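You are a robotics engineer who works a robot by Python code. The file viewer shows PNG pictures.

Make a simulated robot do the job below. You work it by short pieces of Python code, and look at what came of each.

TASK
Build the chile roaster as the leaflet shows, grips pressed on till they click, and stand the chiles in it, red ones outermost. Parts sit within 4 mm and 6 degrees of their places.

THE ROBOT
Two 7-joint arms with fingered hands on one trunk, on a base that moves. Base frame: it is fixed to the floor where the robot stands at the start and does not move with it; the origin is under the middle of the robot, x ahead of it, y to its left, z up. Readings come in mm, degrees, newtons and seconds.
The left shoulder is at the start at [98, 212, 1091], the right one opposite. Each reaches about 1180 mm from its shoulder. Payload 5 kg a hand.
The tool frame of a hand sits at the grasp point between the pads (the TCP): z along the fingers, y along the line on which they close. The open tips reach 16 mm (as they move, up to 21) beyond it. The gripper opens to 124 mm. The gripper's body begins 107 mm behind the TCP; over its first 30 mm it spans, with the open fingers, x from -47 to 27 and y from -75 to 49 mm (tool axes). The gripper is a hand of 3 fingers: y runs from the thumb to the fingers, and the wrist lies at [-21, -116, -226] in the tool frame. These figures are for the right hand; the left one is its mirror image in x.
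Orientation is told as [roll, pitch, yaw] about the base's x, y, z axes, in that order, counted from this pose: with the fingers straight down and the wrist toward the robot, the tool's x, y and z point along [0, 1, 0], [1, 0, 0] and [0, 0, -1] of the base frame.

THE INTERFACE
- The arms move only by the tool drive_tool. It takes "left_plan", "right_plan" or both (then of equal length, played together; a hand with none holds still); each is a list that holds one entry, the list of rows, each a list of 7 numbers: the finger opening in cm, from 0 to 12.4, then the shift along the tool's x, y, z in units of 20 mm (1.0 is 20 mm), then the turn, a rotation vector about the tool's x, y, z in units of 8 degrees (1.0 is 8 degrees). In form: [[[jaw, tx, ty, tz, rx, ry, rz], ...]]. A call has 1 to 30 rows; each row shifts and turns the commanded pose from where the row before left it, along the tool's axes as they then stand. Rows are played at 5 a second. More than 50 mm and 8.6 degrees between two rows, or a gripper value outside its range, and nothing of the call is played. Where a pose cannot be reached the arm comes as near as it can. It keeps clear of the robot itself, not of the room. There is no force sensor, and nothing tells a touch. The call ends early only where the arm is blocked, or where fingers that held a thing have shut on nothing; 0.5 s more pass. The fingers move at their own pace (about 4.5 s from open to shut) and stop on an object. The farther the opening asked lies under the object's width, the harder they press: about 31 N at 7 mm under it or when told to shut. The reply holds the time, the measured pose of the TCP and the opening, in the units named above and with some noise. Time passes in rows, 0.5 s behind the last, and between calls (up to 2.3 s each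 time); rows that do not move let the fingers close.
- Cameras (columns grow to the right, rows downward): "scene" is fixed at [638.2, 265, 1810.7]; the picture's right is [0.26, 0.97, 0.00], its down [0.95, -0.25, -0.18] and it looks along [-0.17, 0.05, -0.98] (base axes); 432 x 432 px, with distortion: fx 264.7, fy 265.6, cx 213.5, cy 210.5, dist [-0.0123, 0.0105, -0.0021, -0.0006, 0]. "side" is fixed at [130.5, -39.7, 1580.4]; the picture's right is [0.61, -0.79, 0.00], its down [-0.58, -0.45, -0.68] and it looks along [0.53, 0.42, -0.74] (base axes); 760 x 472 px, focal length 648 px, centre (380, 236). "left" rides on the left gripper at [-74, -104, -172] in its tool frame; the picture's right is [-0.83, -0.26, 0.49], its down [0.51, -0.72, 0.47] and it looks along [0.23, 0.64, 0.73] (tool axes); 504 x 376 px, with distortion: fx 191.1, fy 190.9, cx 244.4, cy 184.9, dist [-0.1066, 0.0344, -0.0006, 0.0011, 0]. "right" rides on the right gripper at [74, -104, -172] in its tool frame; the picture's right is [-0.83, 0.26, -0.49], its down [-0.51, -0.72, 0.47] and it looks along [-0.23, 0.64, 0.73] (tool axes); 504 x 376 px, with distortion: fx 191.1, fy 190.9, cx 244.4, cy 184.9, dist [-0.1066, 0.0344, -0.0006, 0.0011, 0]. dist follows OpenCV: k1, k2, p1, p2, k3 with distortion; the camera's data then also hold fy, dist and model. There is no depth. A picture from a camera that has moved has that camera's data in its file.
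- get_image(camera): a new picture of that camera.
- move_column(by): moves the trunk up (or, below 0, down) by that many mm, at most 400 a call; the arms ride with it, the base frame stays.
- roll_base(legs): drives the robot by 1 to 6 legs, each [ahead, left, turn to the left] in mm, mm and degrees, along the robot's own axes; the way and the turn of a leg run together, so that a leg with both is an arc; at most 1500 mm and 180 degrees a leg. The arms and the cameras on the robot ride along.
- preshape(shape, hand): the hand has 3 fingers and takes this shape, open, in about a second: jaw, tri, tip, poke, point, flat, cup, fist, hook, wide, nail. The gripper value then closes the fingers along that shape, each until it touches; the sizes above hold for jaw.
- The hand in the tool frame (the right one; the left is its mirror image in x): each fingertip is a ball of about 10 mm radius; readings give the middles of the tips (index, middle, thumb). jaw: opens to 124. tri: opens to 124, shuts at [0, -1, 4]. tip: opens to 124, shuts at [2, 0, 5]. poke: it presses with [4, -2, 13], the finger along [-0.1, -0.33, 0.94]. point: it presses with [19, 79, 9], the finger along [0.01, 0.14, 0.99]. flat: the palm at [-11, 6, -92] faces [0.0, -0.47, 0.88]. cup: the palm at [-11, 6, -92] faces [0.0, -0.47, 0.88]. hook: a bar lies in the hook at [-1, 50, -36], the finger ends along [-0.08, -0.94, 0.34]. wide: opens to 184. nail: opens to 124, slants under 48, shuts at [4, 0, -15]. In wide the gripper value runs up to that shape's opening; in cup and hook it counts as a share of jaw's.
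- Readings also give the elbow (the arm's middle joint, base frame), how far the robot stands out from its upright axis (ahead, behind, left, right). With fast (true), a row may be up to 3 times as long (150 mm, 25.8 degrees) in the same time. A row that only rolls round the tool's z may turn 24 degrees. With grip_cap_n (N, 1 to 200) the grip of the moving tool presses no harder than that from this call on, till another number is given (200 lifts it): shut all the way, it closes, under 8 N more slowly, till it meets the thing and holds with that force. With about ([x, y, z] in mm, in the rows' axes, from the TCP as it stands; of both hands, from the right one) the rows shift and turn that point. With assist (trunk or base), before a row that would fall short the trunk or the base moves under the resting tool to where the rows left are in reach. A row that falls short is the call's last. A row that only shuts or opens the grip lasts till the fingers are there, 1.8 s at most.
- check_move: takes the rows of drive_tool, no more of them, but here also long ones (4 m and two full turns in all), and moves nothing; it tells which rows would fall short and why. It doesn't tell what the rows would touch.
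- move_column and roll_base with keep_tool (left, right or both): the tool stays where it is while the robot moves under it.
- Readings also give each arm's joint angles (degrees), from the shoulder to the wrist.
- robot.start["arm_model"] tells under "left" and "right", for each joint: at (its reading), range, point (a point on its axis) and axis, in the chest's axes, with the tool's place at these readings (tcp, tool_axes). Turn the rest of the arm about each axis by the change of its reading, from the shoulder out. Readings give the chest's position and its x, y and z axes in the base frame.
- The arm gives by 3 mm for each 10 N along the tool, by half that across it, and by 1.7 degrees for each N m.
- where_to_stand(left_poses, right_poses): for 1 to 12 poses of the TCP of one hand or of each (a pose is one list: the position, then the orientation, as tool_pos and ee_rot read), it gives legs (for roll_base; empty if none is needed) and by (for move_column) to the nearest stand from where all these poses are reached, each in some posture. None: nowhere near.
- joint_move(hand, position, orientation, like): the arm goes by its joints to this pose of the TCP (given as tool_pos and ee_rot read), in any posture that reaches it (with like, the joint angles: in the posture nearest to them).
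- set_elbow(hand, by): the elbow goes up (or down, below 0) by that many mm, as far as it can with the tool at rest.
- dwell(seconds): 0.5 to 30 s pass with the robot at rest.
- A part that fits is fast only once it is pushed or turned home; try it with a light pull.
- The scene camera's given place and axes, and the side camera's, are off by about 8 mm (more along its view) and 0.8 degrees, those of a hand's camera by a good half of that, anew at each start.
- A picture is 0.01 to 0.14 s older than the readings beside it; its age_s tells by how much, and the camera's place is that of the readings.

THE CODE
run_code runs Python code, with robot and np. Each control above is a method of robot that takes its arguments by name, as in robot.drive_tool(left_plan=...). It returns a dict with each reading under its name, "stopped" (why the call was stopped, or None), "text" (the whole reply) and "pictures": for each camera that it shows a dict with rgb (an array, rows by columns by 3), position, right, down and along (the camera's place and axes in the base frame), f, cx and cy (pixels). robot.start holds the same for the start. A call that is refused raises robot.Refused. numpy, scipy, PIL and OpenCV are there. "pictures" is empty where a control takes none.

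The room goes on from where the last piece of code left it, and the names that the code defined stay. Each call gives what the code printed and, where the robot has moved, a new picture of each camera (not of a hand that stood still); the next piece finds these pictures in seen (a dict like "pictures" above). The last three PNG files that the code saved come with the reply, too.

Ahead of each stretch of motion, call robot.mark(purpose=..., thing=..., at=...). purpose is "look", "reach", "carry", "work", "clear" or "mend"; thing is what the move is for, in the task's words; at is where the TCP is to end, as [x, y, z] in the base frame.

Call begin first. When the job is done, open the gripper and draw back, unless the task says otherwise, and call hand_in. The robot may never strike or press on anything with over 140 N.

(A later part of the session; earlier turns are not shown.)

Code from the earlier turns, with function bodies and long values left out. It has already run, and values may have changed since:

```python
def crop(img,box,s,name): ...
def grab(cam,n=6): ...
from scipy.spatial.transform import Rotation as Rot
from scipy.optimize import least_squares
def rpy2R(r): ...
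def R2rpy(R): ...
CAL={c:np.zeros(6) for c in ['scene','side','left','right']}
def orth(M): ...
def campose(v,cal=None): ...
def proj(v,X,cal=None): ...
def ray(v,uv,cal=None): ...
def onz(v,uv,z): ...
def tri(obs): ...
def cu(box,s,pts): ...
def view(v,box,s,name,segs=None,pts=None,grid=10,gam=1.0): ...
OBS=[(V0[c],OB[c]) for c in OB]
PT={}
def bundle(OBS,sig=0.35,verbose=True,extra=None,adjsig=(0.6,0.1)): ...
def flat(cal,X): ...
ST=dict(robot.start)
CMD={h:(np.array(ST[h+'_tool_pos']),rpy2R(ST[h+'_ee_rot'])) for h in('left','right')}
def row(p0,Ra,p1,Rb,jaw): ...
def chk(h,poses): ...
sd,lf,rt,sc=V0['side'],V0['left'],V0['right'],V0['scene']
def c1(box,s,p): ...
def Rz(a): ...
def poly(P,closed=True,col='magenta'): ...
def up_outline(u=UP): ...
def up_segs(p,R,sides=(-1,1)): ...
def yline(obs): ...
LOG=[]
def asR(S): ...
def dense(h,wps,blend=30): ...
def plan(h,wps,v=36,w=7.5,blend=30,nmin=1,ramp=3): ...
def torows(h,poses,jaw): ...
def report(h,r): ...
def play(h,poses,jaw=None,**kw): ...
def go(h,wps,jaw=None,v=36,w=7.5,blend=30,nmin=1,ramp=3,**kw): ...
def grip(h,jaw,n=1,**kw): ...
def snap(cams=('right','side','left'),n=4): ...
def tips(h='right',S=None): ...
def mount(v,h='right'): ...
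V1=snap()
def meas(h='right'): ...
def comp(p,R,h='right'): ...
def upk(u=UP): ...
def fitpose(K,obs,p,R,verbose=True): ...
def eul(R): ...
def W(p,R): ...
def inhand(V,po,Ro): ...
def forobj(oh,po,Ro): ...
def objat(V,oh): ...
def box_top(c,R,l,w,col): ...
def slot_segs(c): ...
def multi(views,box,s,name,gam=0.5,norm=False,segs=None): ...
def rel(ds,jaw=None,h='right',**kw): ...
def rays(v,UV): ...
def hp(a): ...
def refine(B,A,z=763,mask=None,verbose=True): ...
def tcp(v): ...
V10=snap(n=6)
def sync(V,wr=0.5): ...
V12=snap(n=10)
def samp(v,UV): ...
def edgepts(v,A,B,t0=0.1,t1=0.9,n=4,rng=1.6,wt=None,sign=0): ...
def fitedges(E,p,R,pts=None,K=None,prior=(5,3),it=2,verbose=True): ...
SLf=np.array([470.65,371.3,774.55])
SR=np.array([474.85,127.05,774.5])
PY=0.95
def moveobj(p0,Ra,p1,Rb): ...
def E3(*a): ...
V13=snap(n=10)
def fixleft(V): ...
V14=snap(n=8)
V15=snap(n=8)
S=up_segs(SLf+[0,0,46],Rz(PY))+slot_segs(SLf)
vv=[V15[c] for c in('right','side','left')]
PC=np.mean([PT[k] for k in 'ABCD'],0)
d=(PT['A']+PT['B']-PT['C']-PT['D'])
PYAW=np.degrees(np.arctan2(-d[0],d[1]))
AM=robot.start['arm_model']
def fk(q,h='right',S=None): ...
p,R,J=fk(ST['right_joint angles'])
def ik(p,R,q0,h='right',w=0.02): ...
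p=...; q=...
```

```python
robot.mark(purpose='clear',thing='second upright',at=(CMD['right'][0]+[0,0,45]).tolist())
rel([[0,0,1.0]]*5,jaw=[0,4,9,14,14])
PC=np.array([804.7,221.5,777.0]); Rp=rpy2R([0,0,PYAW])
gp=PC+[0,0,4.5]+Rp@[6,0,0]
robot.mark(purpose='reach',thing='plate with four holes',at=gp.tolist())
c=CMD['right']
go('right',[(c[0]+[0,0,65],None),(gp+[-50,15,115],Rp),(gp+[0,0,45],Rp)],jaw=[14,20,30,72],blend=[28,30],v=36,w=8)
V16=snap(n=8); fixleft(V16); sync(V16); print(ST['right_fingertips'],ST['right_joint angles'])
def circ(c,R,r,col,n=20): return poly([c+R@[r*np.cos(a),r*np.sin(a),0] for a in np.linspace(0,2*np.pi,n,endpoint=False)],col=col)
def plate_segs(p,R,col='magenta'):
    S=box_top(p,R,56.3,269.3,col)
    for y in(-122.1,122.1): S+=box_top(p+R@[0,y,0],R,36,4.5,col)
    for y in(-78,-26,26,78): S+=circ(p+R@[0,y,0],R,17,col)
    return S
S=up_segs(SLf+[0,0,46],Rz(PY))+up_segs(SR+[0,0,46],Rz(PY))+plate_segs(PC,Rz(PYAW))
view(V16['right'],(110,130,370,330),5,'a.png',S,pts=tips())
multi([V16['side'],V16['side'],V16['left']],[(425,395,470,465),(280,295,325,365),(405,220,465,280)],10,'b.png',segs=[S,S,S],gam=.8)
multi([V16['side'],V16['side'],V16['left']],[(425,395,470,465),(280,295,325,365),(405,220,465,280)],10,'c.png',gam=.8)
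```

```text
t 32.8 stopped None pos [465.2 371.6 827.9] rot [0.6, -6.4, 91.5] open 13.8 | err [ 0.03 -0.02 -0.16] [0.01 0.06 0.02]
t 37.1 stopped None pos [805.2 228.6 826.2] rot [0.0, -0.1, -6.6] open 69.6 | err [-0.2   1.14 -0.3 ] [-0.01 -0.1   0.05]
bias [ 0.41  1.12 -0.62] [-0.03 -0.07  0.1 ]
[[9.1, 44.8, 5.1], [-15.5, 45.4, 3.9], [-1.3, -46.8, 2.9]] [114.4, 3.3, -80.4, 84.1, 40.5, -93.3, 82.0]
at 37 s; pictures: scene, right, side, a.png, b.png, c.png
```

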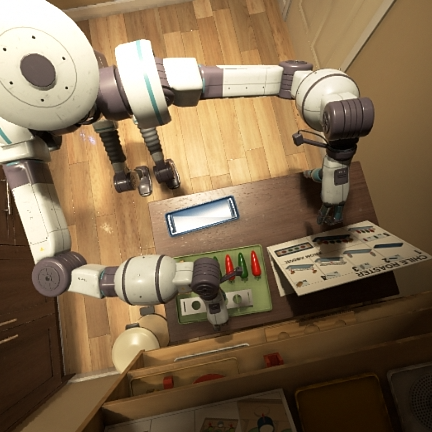

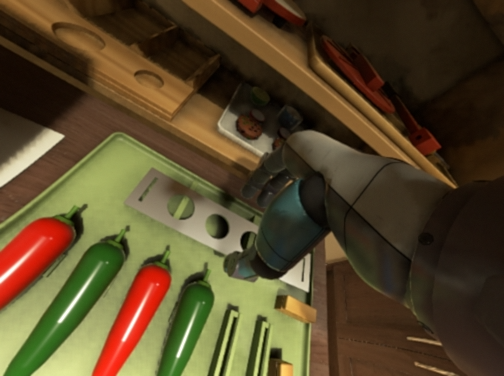

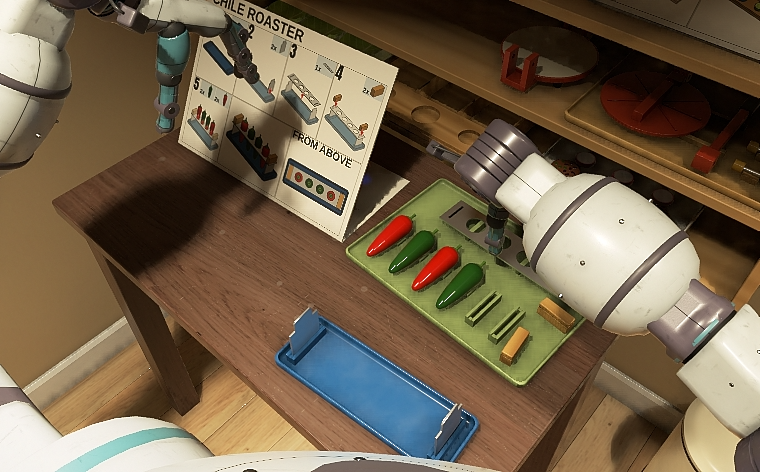

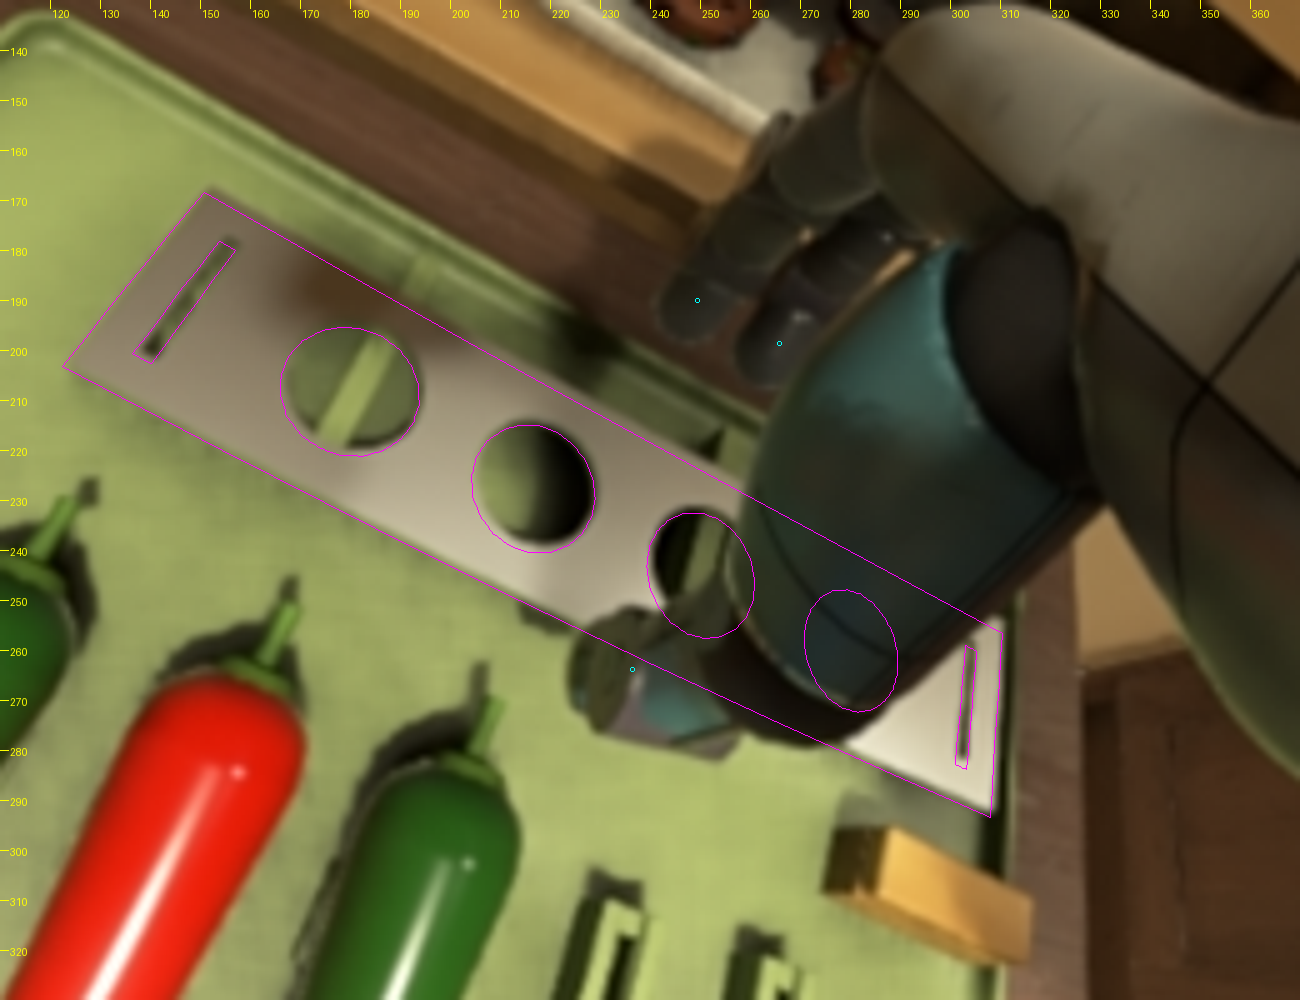

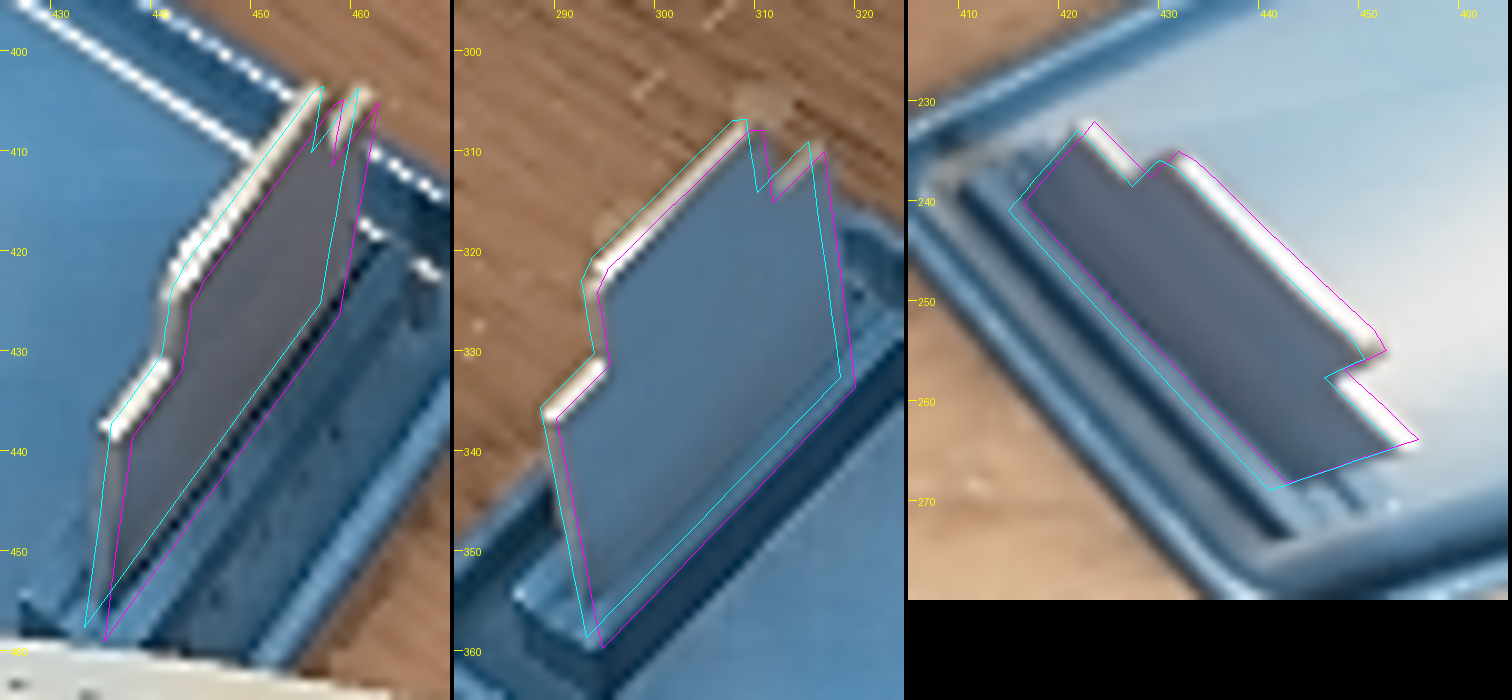

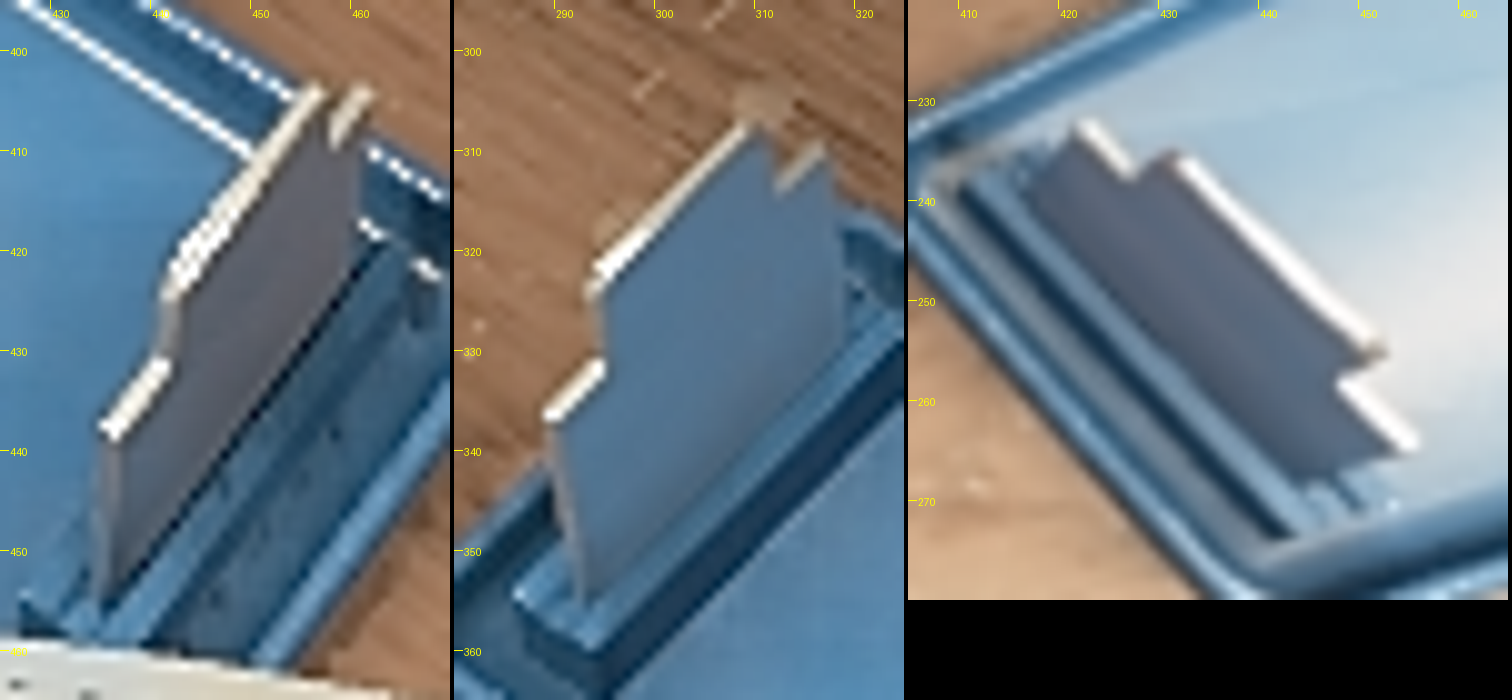

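```python
o=cu((110,130),5,dict(A=(68,363),B=(212,186),C=(1003,618),D=(990,810),H1=(353,388),H2=(535,483),SLn=(149,353),SLf=(231,240),SRn=(962,759),SRf=(971,643),G2fl=(893,826),G2nl=(878,895),G2fr=(1031,900),G2nr=(1028,965)))
OBS.append((V16['right'],o))
s=bundle(OBS,extra=flat,adjsig=(0.8,0.08))
print(CAL,[v.get('adj') for v,o in OBS])
PC=(np.mean([PT[k] for k in 'ABCD'],0)+np.mean([PT['H%d'%i] for i in(1,2,3,4)],0))/2; d=(PT['A']+PT['B']-PT['C']-PT['D']); PYAW=np.degrees(np.arctan2(-d[0],d[1])); print(PC,PYAW)
SLf=np.mean([PT[k] for k in('PLnr','PLnl','PLfr','PLfl')],0); SR=np.mean([PT[k] for k in('PRnr','PRnl','PRfr','PRfl')],0); print(SLf,SR)
sync(V16); Rp=rpy2R([0,0,PYAW])
gp=PC+[0,0,4.5]+Rp@[6,0.7,0]
go('right',[W(gp,Rp)],v=12)
V17=snap(n=6); fixleft(V17)
S=plate_segs(PC,Rz(PYAW))
view(V17['right'],(190,150,330,300),7,'a.png',S,pts=tips(),gam=.6)
multi([V17['side'],V17['left']],[(470,215,540,300),(340,60,420,145)],10,'b.png',segs=[S,S],gam=.7)
```

```text
side rms 0.22 {}
scene rms 0.24 {}
right rms 0.22 {}
left rms 0.21 {}
right rms 0.21 {}
right rms 0.20 {}
right rms 0.14 {}
right rms 0.34 {'C': [-0.4, 1.2]}
{'scene': array([-0.39, -0.75, -1.63, -0.6 , -0.67,  0.1 ]), 'side': array([-0.53,  0.84,  6.74, -0.41, -0.38,  0.08]), 'left': array([ 0.14,  1.03, -1.35, -0.3 , -0.09,  0.12]), 'right': array([-0.25,  0.31, -2.34, -0.49,  0.12,  0.21])} [None, None, array([ 0.53, -0.08, -0.09, -0.03, -0.03, -0.01]), array([-0.09,  0.02,  0.  ,  0.02,  0.01,  0.01]), array([-0.49, -0.01,  0.04, -0.01,  0.08,  0.02]), array([ 0.18, -0.65, -0.25, -0.04, -0.04,  0.02]), array([ 0.3 ,  0.53,  0.27,  0.03, -0.01, -0.  ]), array([-0.42,  0.16,  0.06,  0.01,  0.02, -0.06])]
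[805.41 220.73 776.62] -6.642970612967374
[471.29 370.89 774.28] [475.05 126.66 774.19]
bias [ 0.13  1.16 -0.61] [-0.03 -0.07  0.07]
t 38.8 stopped None pos [808.1 226.9 782.5] rot [0.0, -0.1, -6.6] open 69.6 | err [1.43 1.45 0.77] [-0.04 -0.16  0.11]
at 39 s; pictures: scene, right, side, a.png, b.png
```

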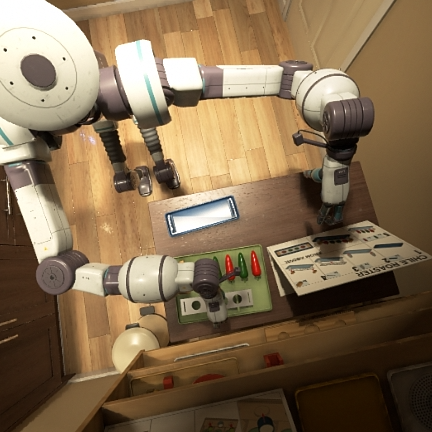

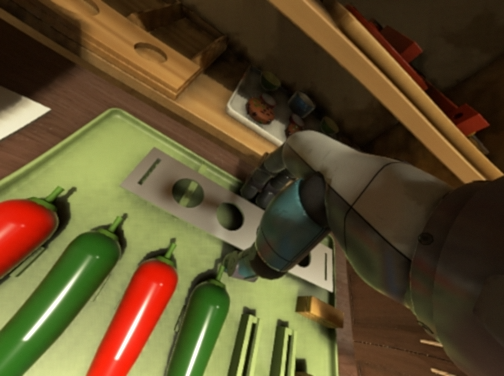

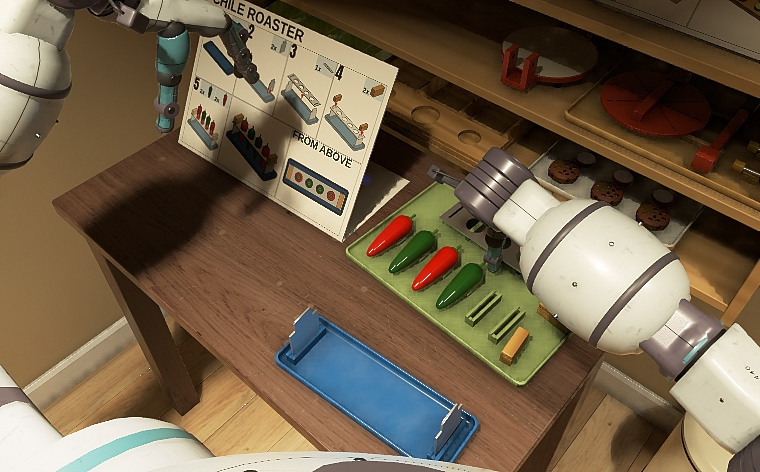

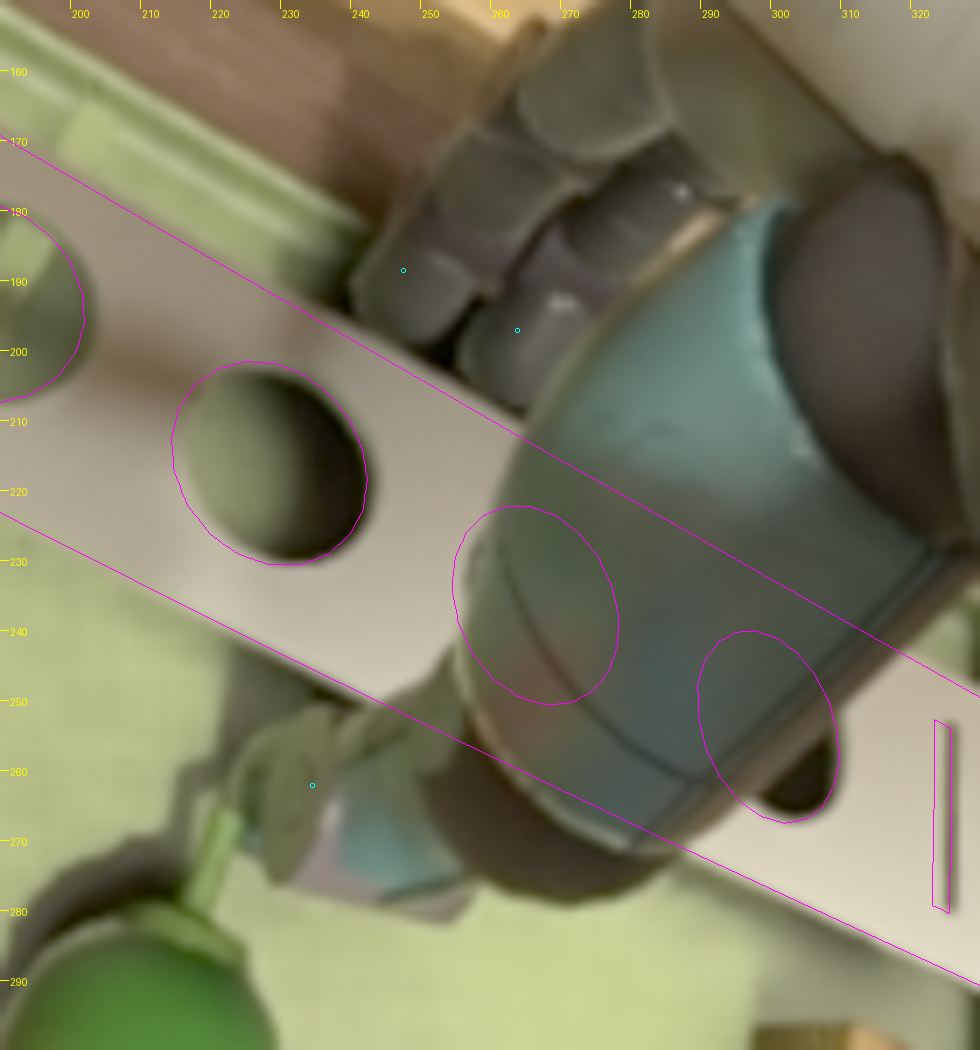

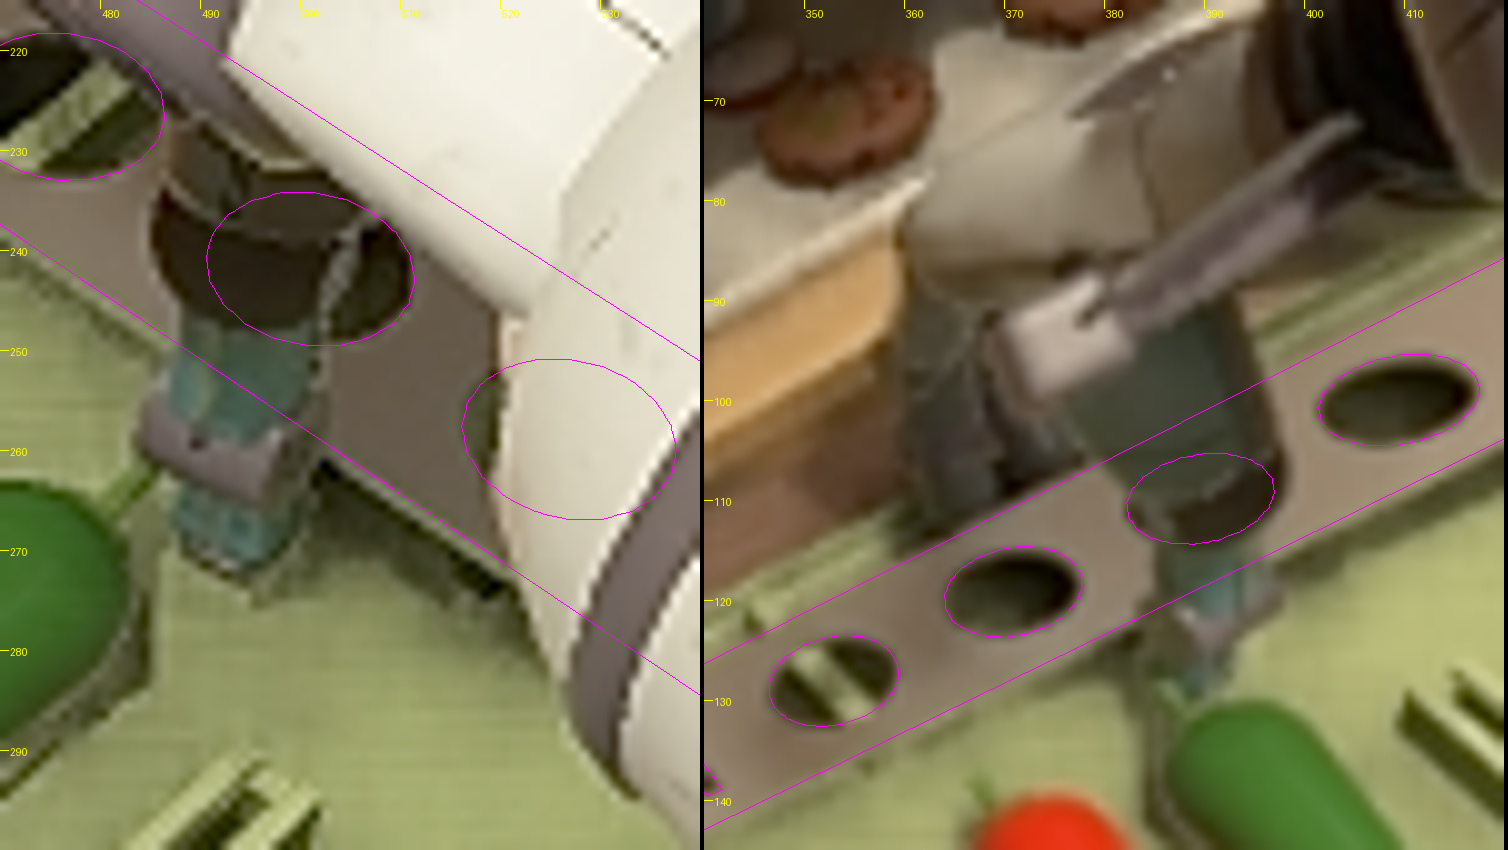

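```python
grip('right',[62,56,52,48,48],5)
print(ST['right_fingertips'])
V18=snap(n=4); fixleft(V18)
robot.mark(purpose='carry',thing='plate onto the two uprights',at=[473.,255.,828.])
rel([[0,0,3],[0,0,9],[0,0,17],[0,0,26],[0,0,32]])
print(ST['right_fingertips'])
V19=snap(n=10); fixleft(V19)
ohp=inhand(V17,PC,Rz(PYAW))
S=plate_segs(*objat(V19,ohp))
view(V19['right'],(110,130,350,305),6,'a.png',S,gam=.6)
multi([V19['side'],V19['left']],[(430,190,560,300),(320,60,460,150)],6,'b.png',segs=[S,S],gam=.7)
```

```text
t 40.9 stopped None pos [808.1 227.  782.5] rot [0.1, -0.1, -6.6] open 33.3 | err [1.43 1.55 0.77] [ 0.06 -0.18  0.11]
[[7.9, 23.9, 4.4], [-16.0, 28.5, 4.1], [-0.5, -22.1, 3.2]]
t 42.4 stopped None pos [805.8 226.4 814. ] rot [0.1, -0.1, -6.6] open 45.7 | err [-0.87  0.95  0.27] [ 0.06 -0.18  0.11]
[[7.9, 33.6, 4.9], [-16.3, 35.1, 5.0], [-0.3, -34.1, 3.0]]
at 43 s; pictures: scene, right, side, a.png, b.png
```

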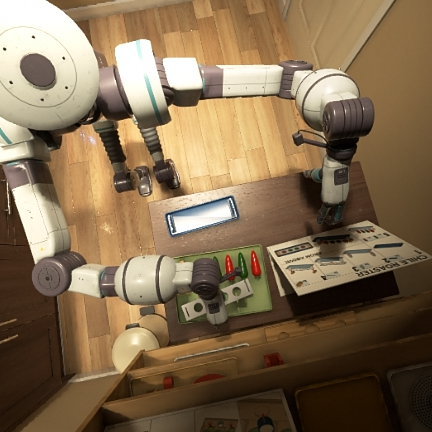

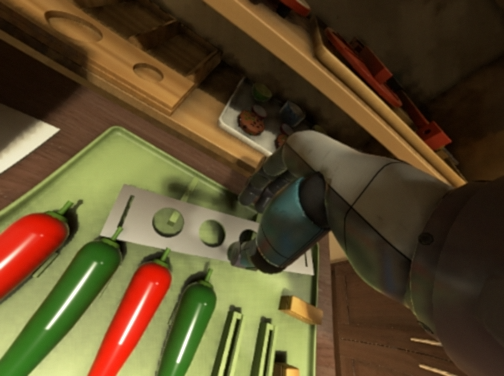

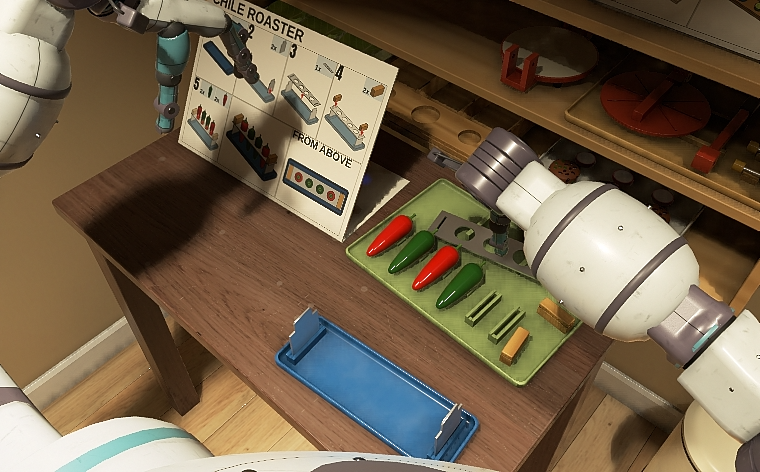

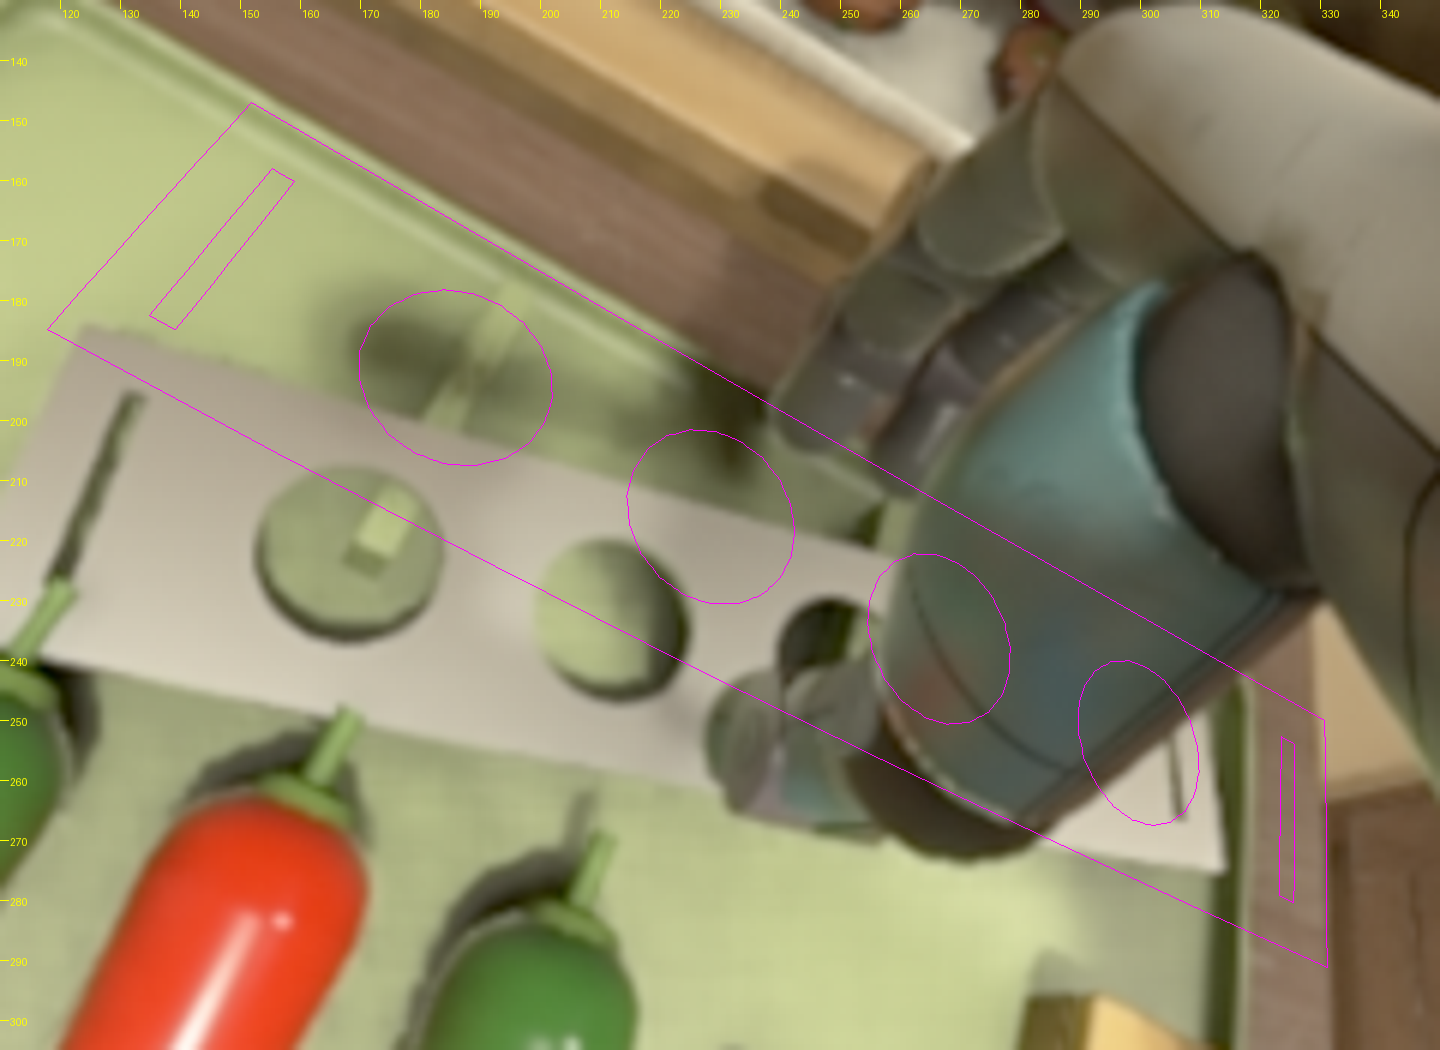

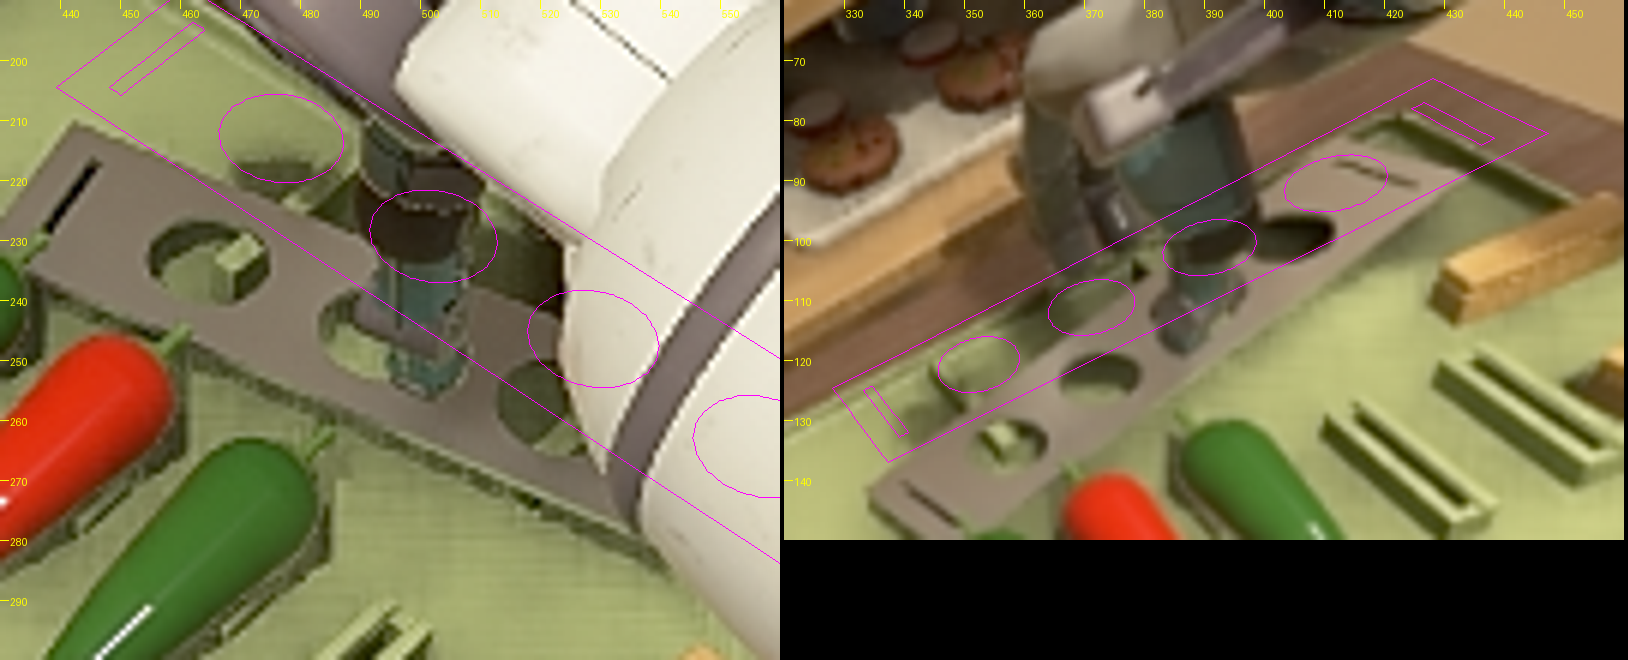

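```python
view(V18['right'],(90,130,350,305),5.5,'a.png',gam=.6,pts=tips(S=V18['right']['ST']))
multi([V18['side'],V18['left']],[(430,190,560,300),(320,60,460,150)],6,'b.png',gam=.7)
multi([V17['right'],V18['right']],(215,170,290,290),10,'c.png',gam=.6)
print(LOG[-2][2]['text'])
```

```text
time_s: 40.9
left_tool_pos: [550.3, 585.4, 1066.3]
left_ee_rot: [0.0, 0.0, 0.1]
left_opening: 123.6
left_shape: jaw
left_fingertips: [[-9.4, 71.3, 3.9], [16.0, 71.4, 5.1], [0.6, -72.1, 1.8]]
left_joint angles: [36.4, 74.1, 41.7, 114.9, 80.0, -98.9, 14.0]
left_elbow: [125.7, 681.1, 982.4]
right_tool_pos: [808.1, 227.0, 782.5]
right_ee_rot: [0.1, -0.1, -6.6]
right_opening: 33.3
right_shape: jaw
right_fingertips: [[7.9, 23.9, 4.4], [-16.0, 28.5, 4.1], [-0.5, -22.1, 3.2]]
right_joint angles: [112.1, 3.6, -82.4, 83.2, 38.5, -90.6, 82.9]
right_elbow: [564.9, -204.7, 981.2]
right joints allow a turn about the tool's z of: [90.0, -160.0]
trunk travel left (down, up): [-280.0, 284.0]
robot x, y, heading: [-2.4, -0.2, -0.2]
stands out: [883.0, 297.0, 758.0, 289.0]
chest position: [82.0, 0.0, 1103.4]
chest axes: [[0.8095, 0.0, -0.5872], [0.0, 1.0, 0.0], [0.5872, 0.0, 0.8095]]
at 43 s; pictures: a.png, b.png, c.png
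```

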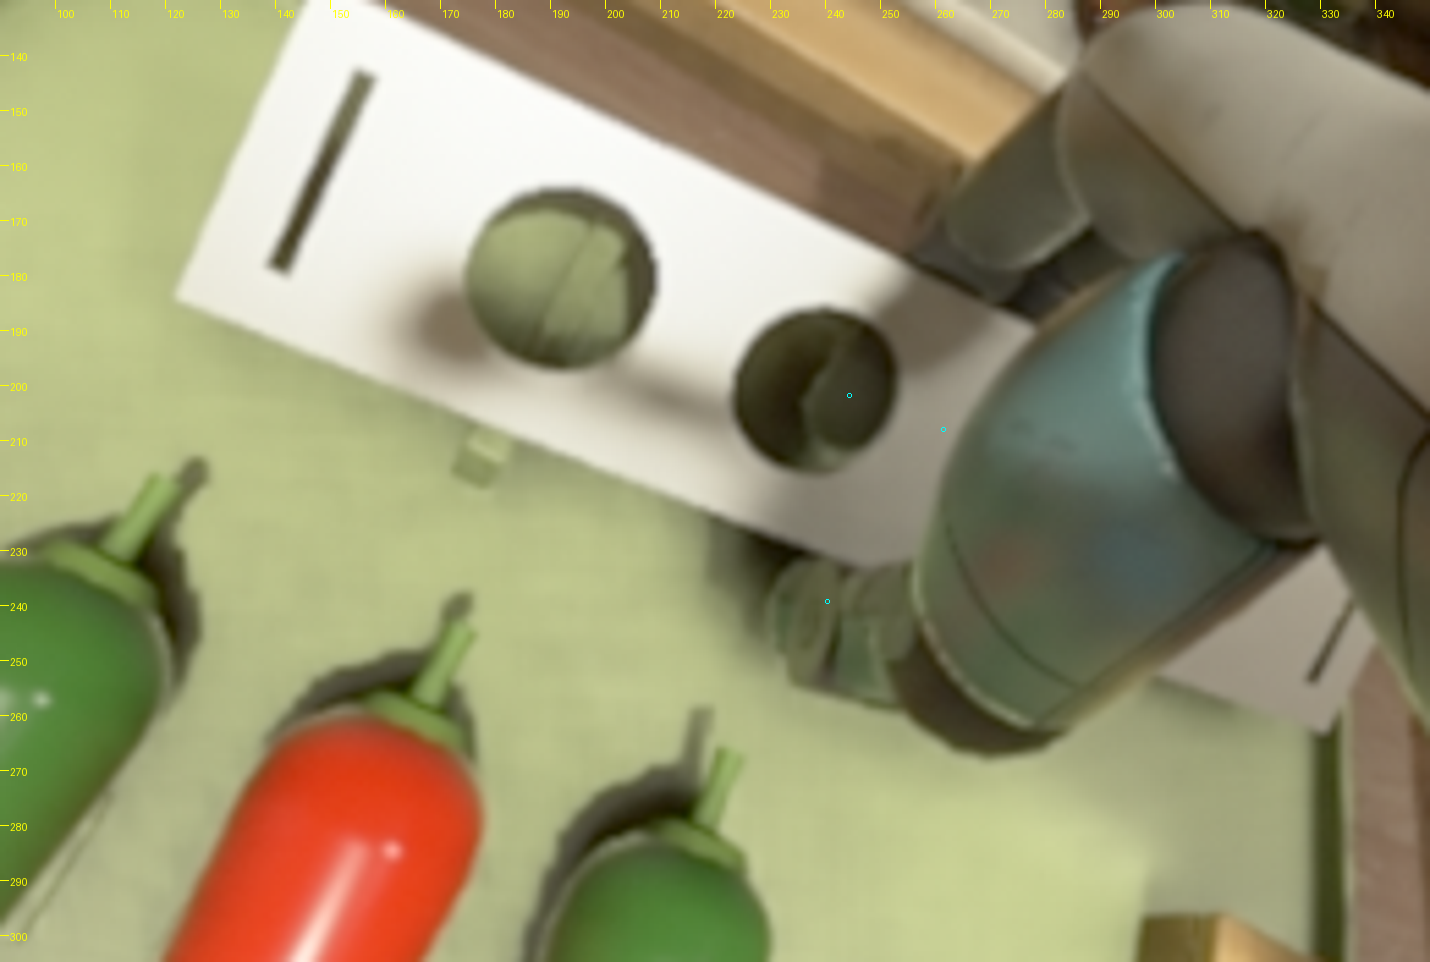

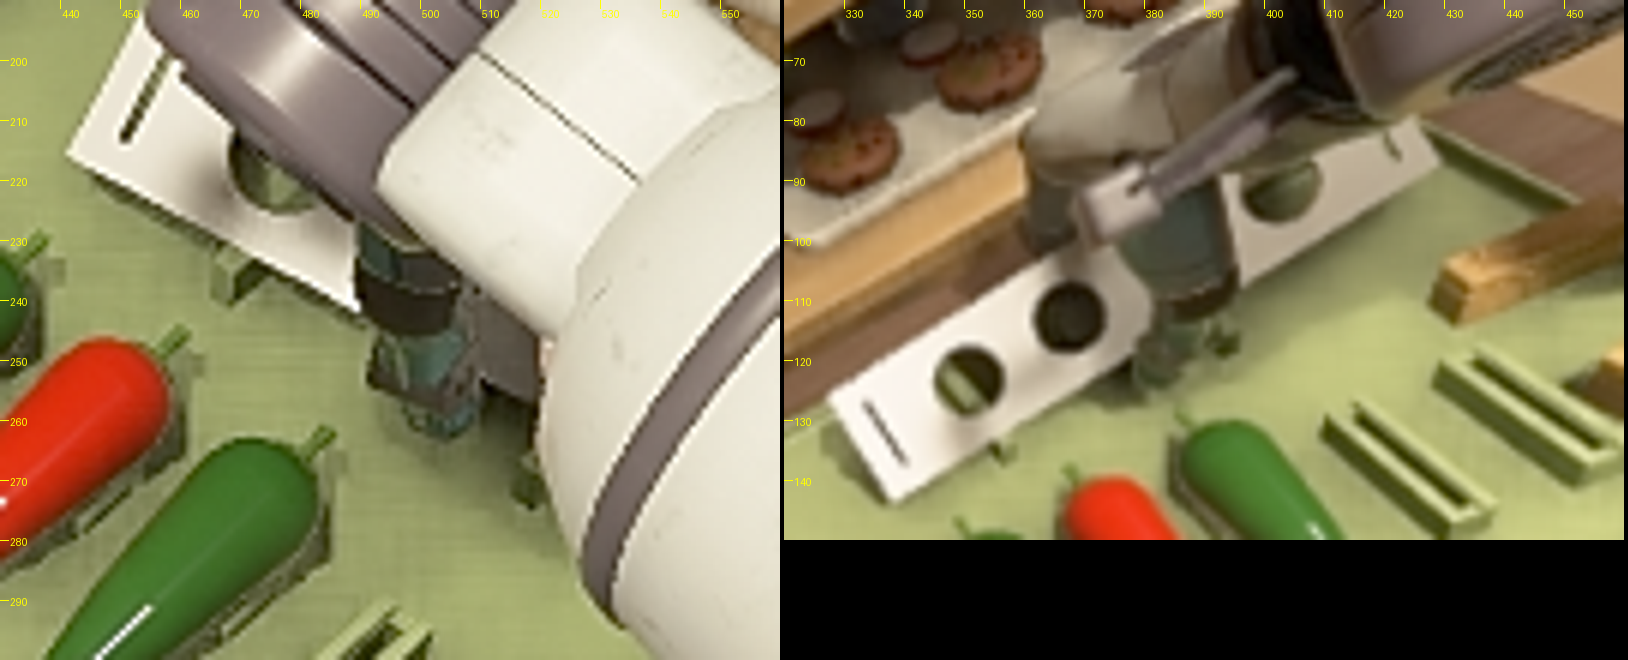

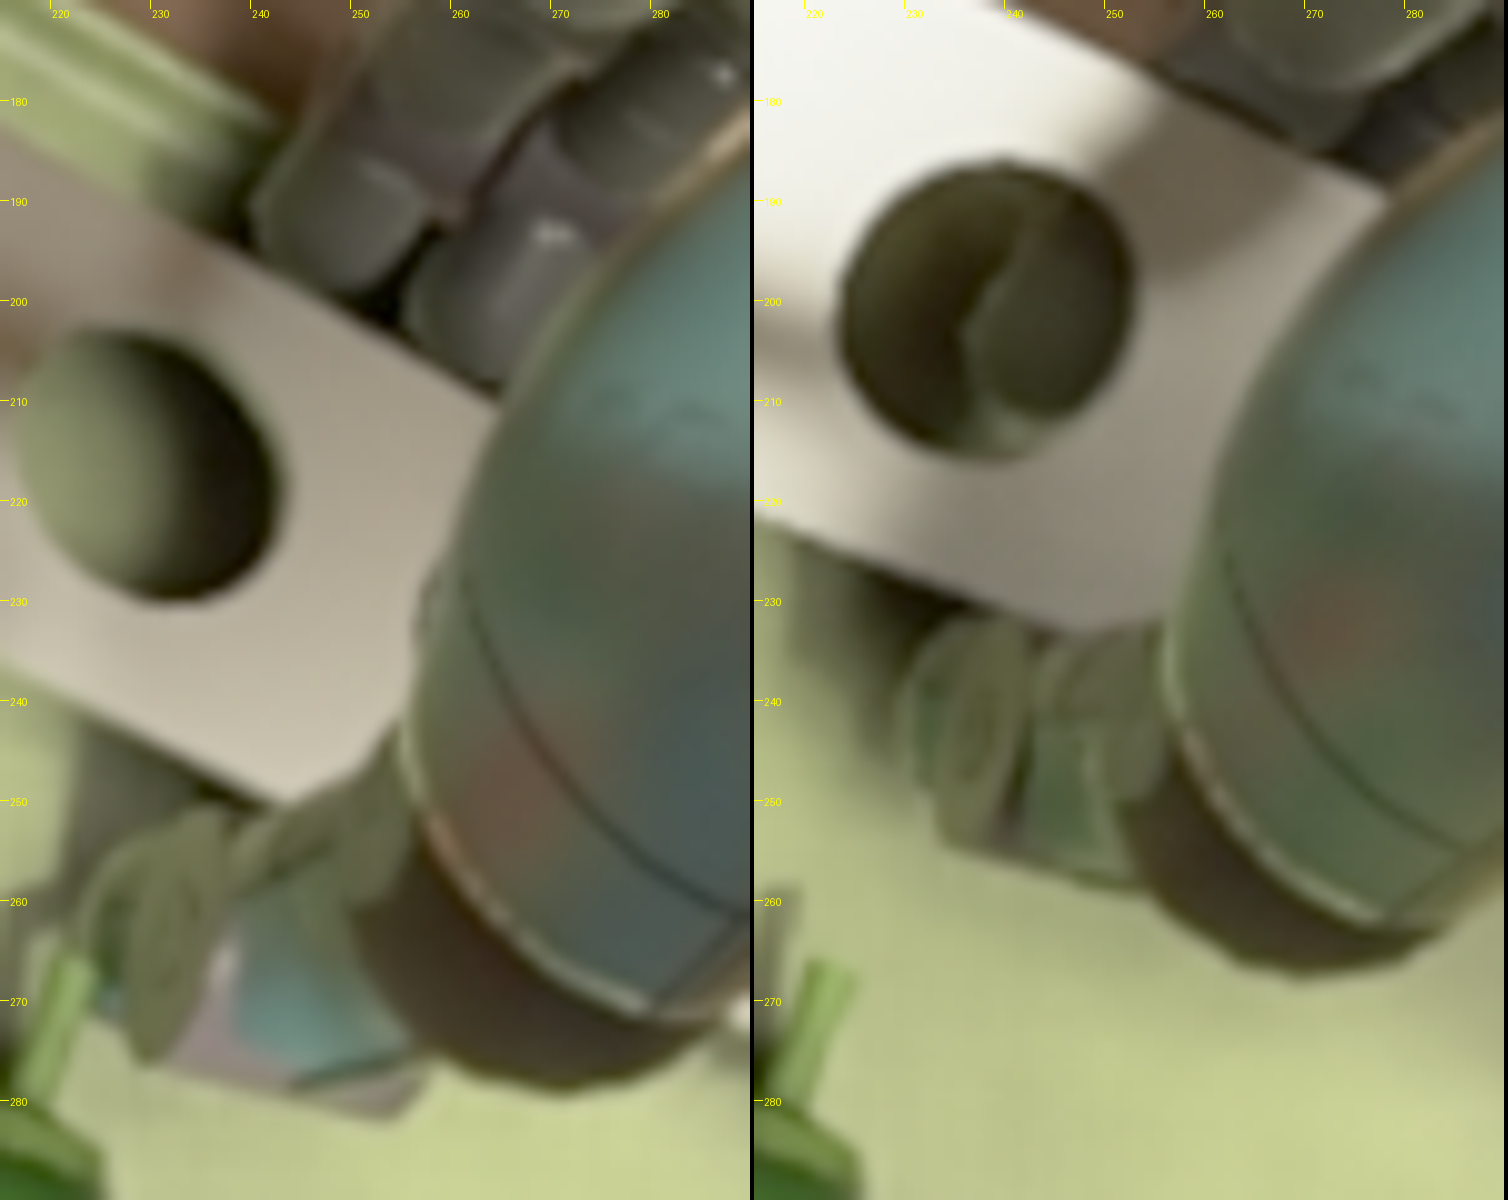

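```python
PK=dict(A=[-28.15,134.65,0],B=[28.15,134.65,0],C=[28.15,-134.65,0],D=[-28.15,-134.65,0],H1=[0,78.1,0],H2=[0,26,0],H3=[0,-26,0],H4=[0,-78.1,0],SLn=[-18,122.1,0],SLf=[18,122.1,0],SRn=[-18,-122.1,0],SRf=[18,-122.1,0])
ob=[(V19['right'],cu((110,130),6,dict(B=(83,324),SLf=(136,393),H1=(349,554),H2=(611,620),SRn=(1181,820),D=(1226,872)))),(V19['side'],cu((430,190),6,dict(B=(76,121),SLf=(96,163),H1=(209,262)))),(V19['left'],cu((320,60),6,dict(B=(82,487),SLf=(120,481),H1=(225,441),H2=(315,373),SRf=(552,165),SRn=(630,185))))]
pp,Rpl=fitpose(PK,ob,PC,Rz(10)); print(pp,eul(Rpl))
for k in 'ABCD': print(k,pp+Rpl@PK[k])
S=plate_segs(pp,Rpl)
view(V19['right'],(80,160,330,305),6,'a.png',S,gam=.6,pts=tips())
multi([V19['side'],V19['left']],[(400,190,550,300),(320,70,450,170)],5.5,'b.png',segs=[S,S],gam=.7)
multi([V1['side'],V10['side'],V1['left']],[(475,245,545,305),(448,225,518,285),(435,70,500,115)],8,'c.png',gam=.55)
```

```text
res [-0.16  0.11 -0.52 -0.01  0.14 -0.68  0.75 -0.41 -0.18 -0.03 -0.53 -0.46 -0.26  0.5   0.22 -0.24  0.03 -0.35  0.35  0.23  0.    0.31 -0.02  0.55  0.56  0.48
  0.76 -0.3   1.04  0.14]
[796.   225.59 777.74] [0.33 2.21 6.9 ]
A [751.93 355.88 779.61]
B [807.78 362.64 777.44]
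C [840.08  95.29 775.87]
D [784.23  88.53 778.05]
at 43 s; pictures: a.png, b.png, c.png
```

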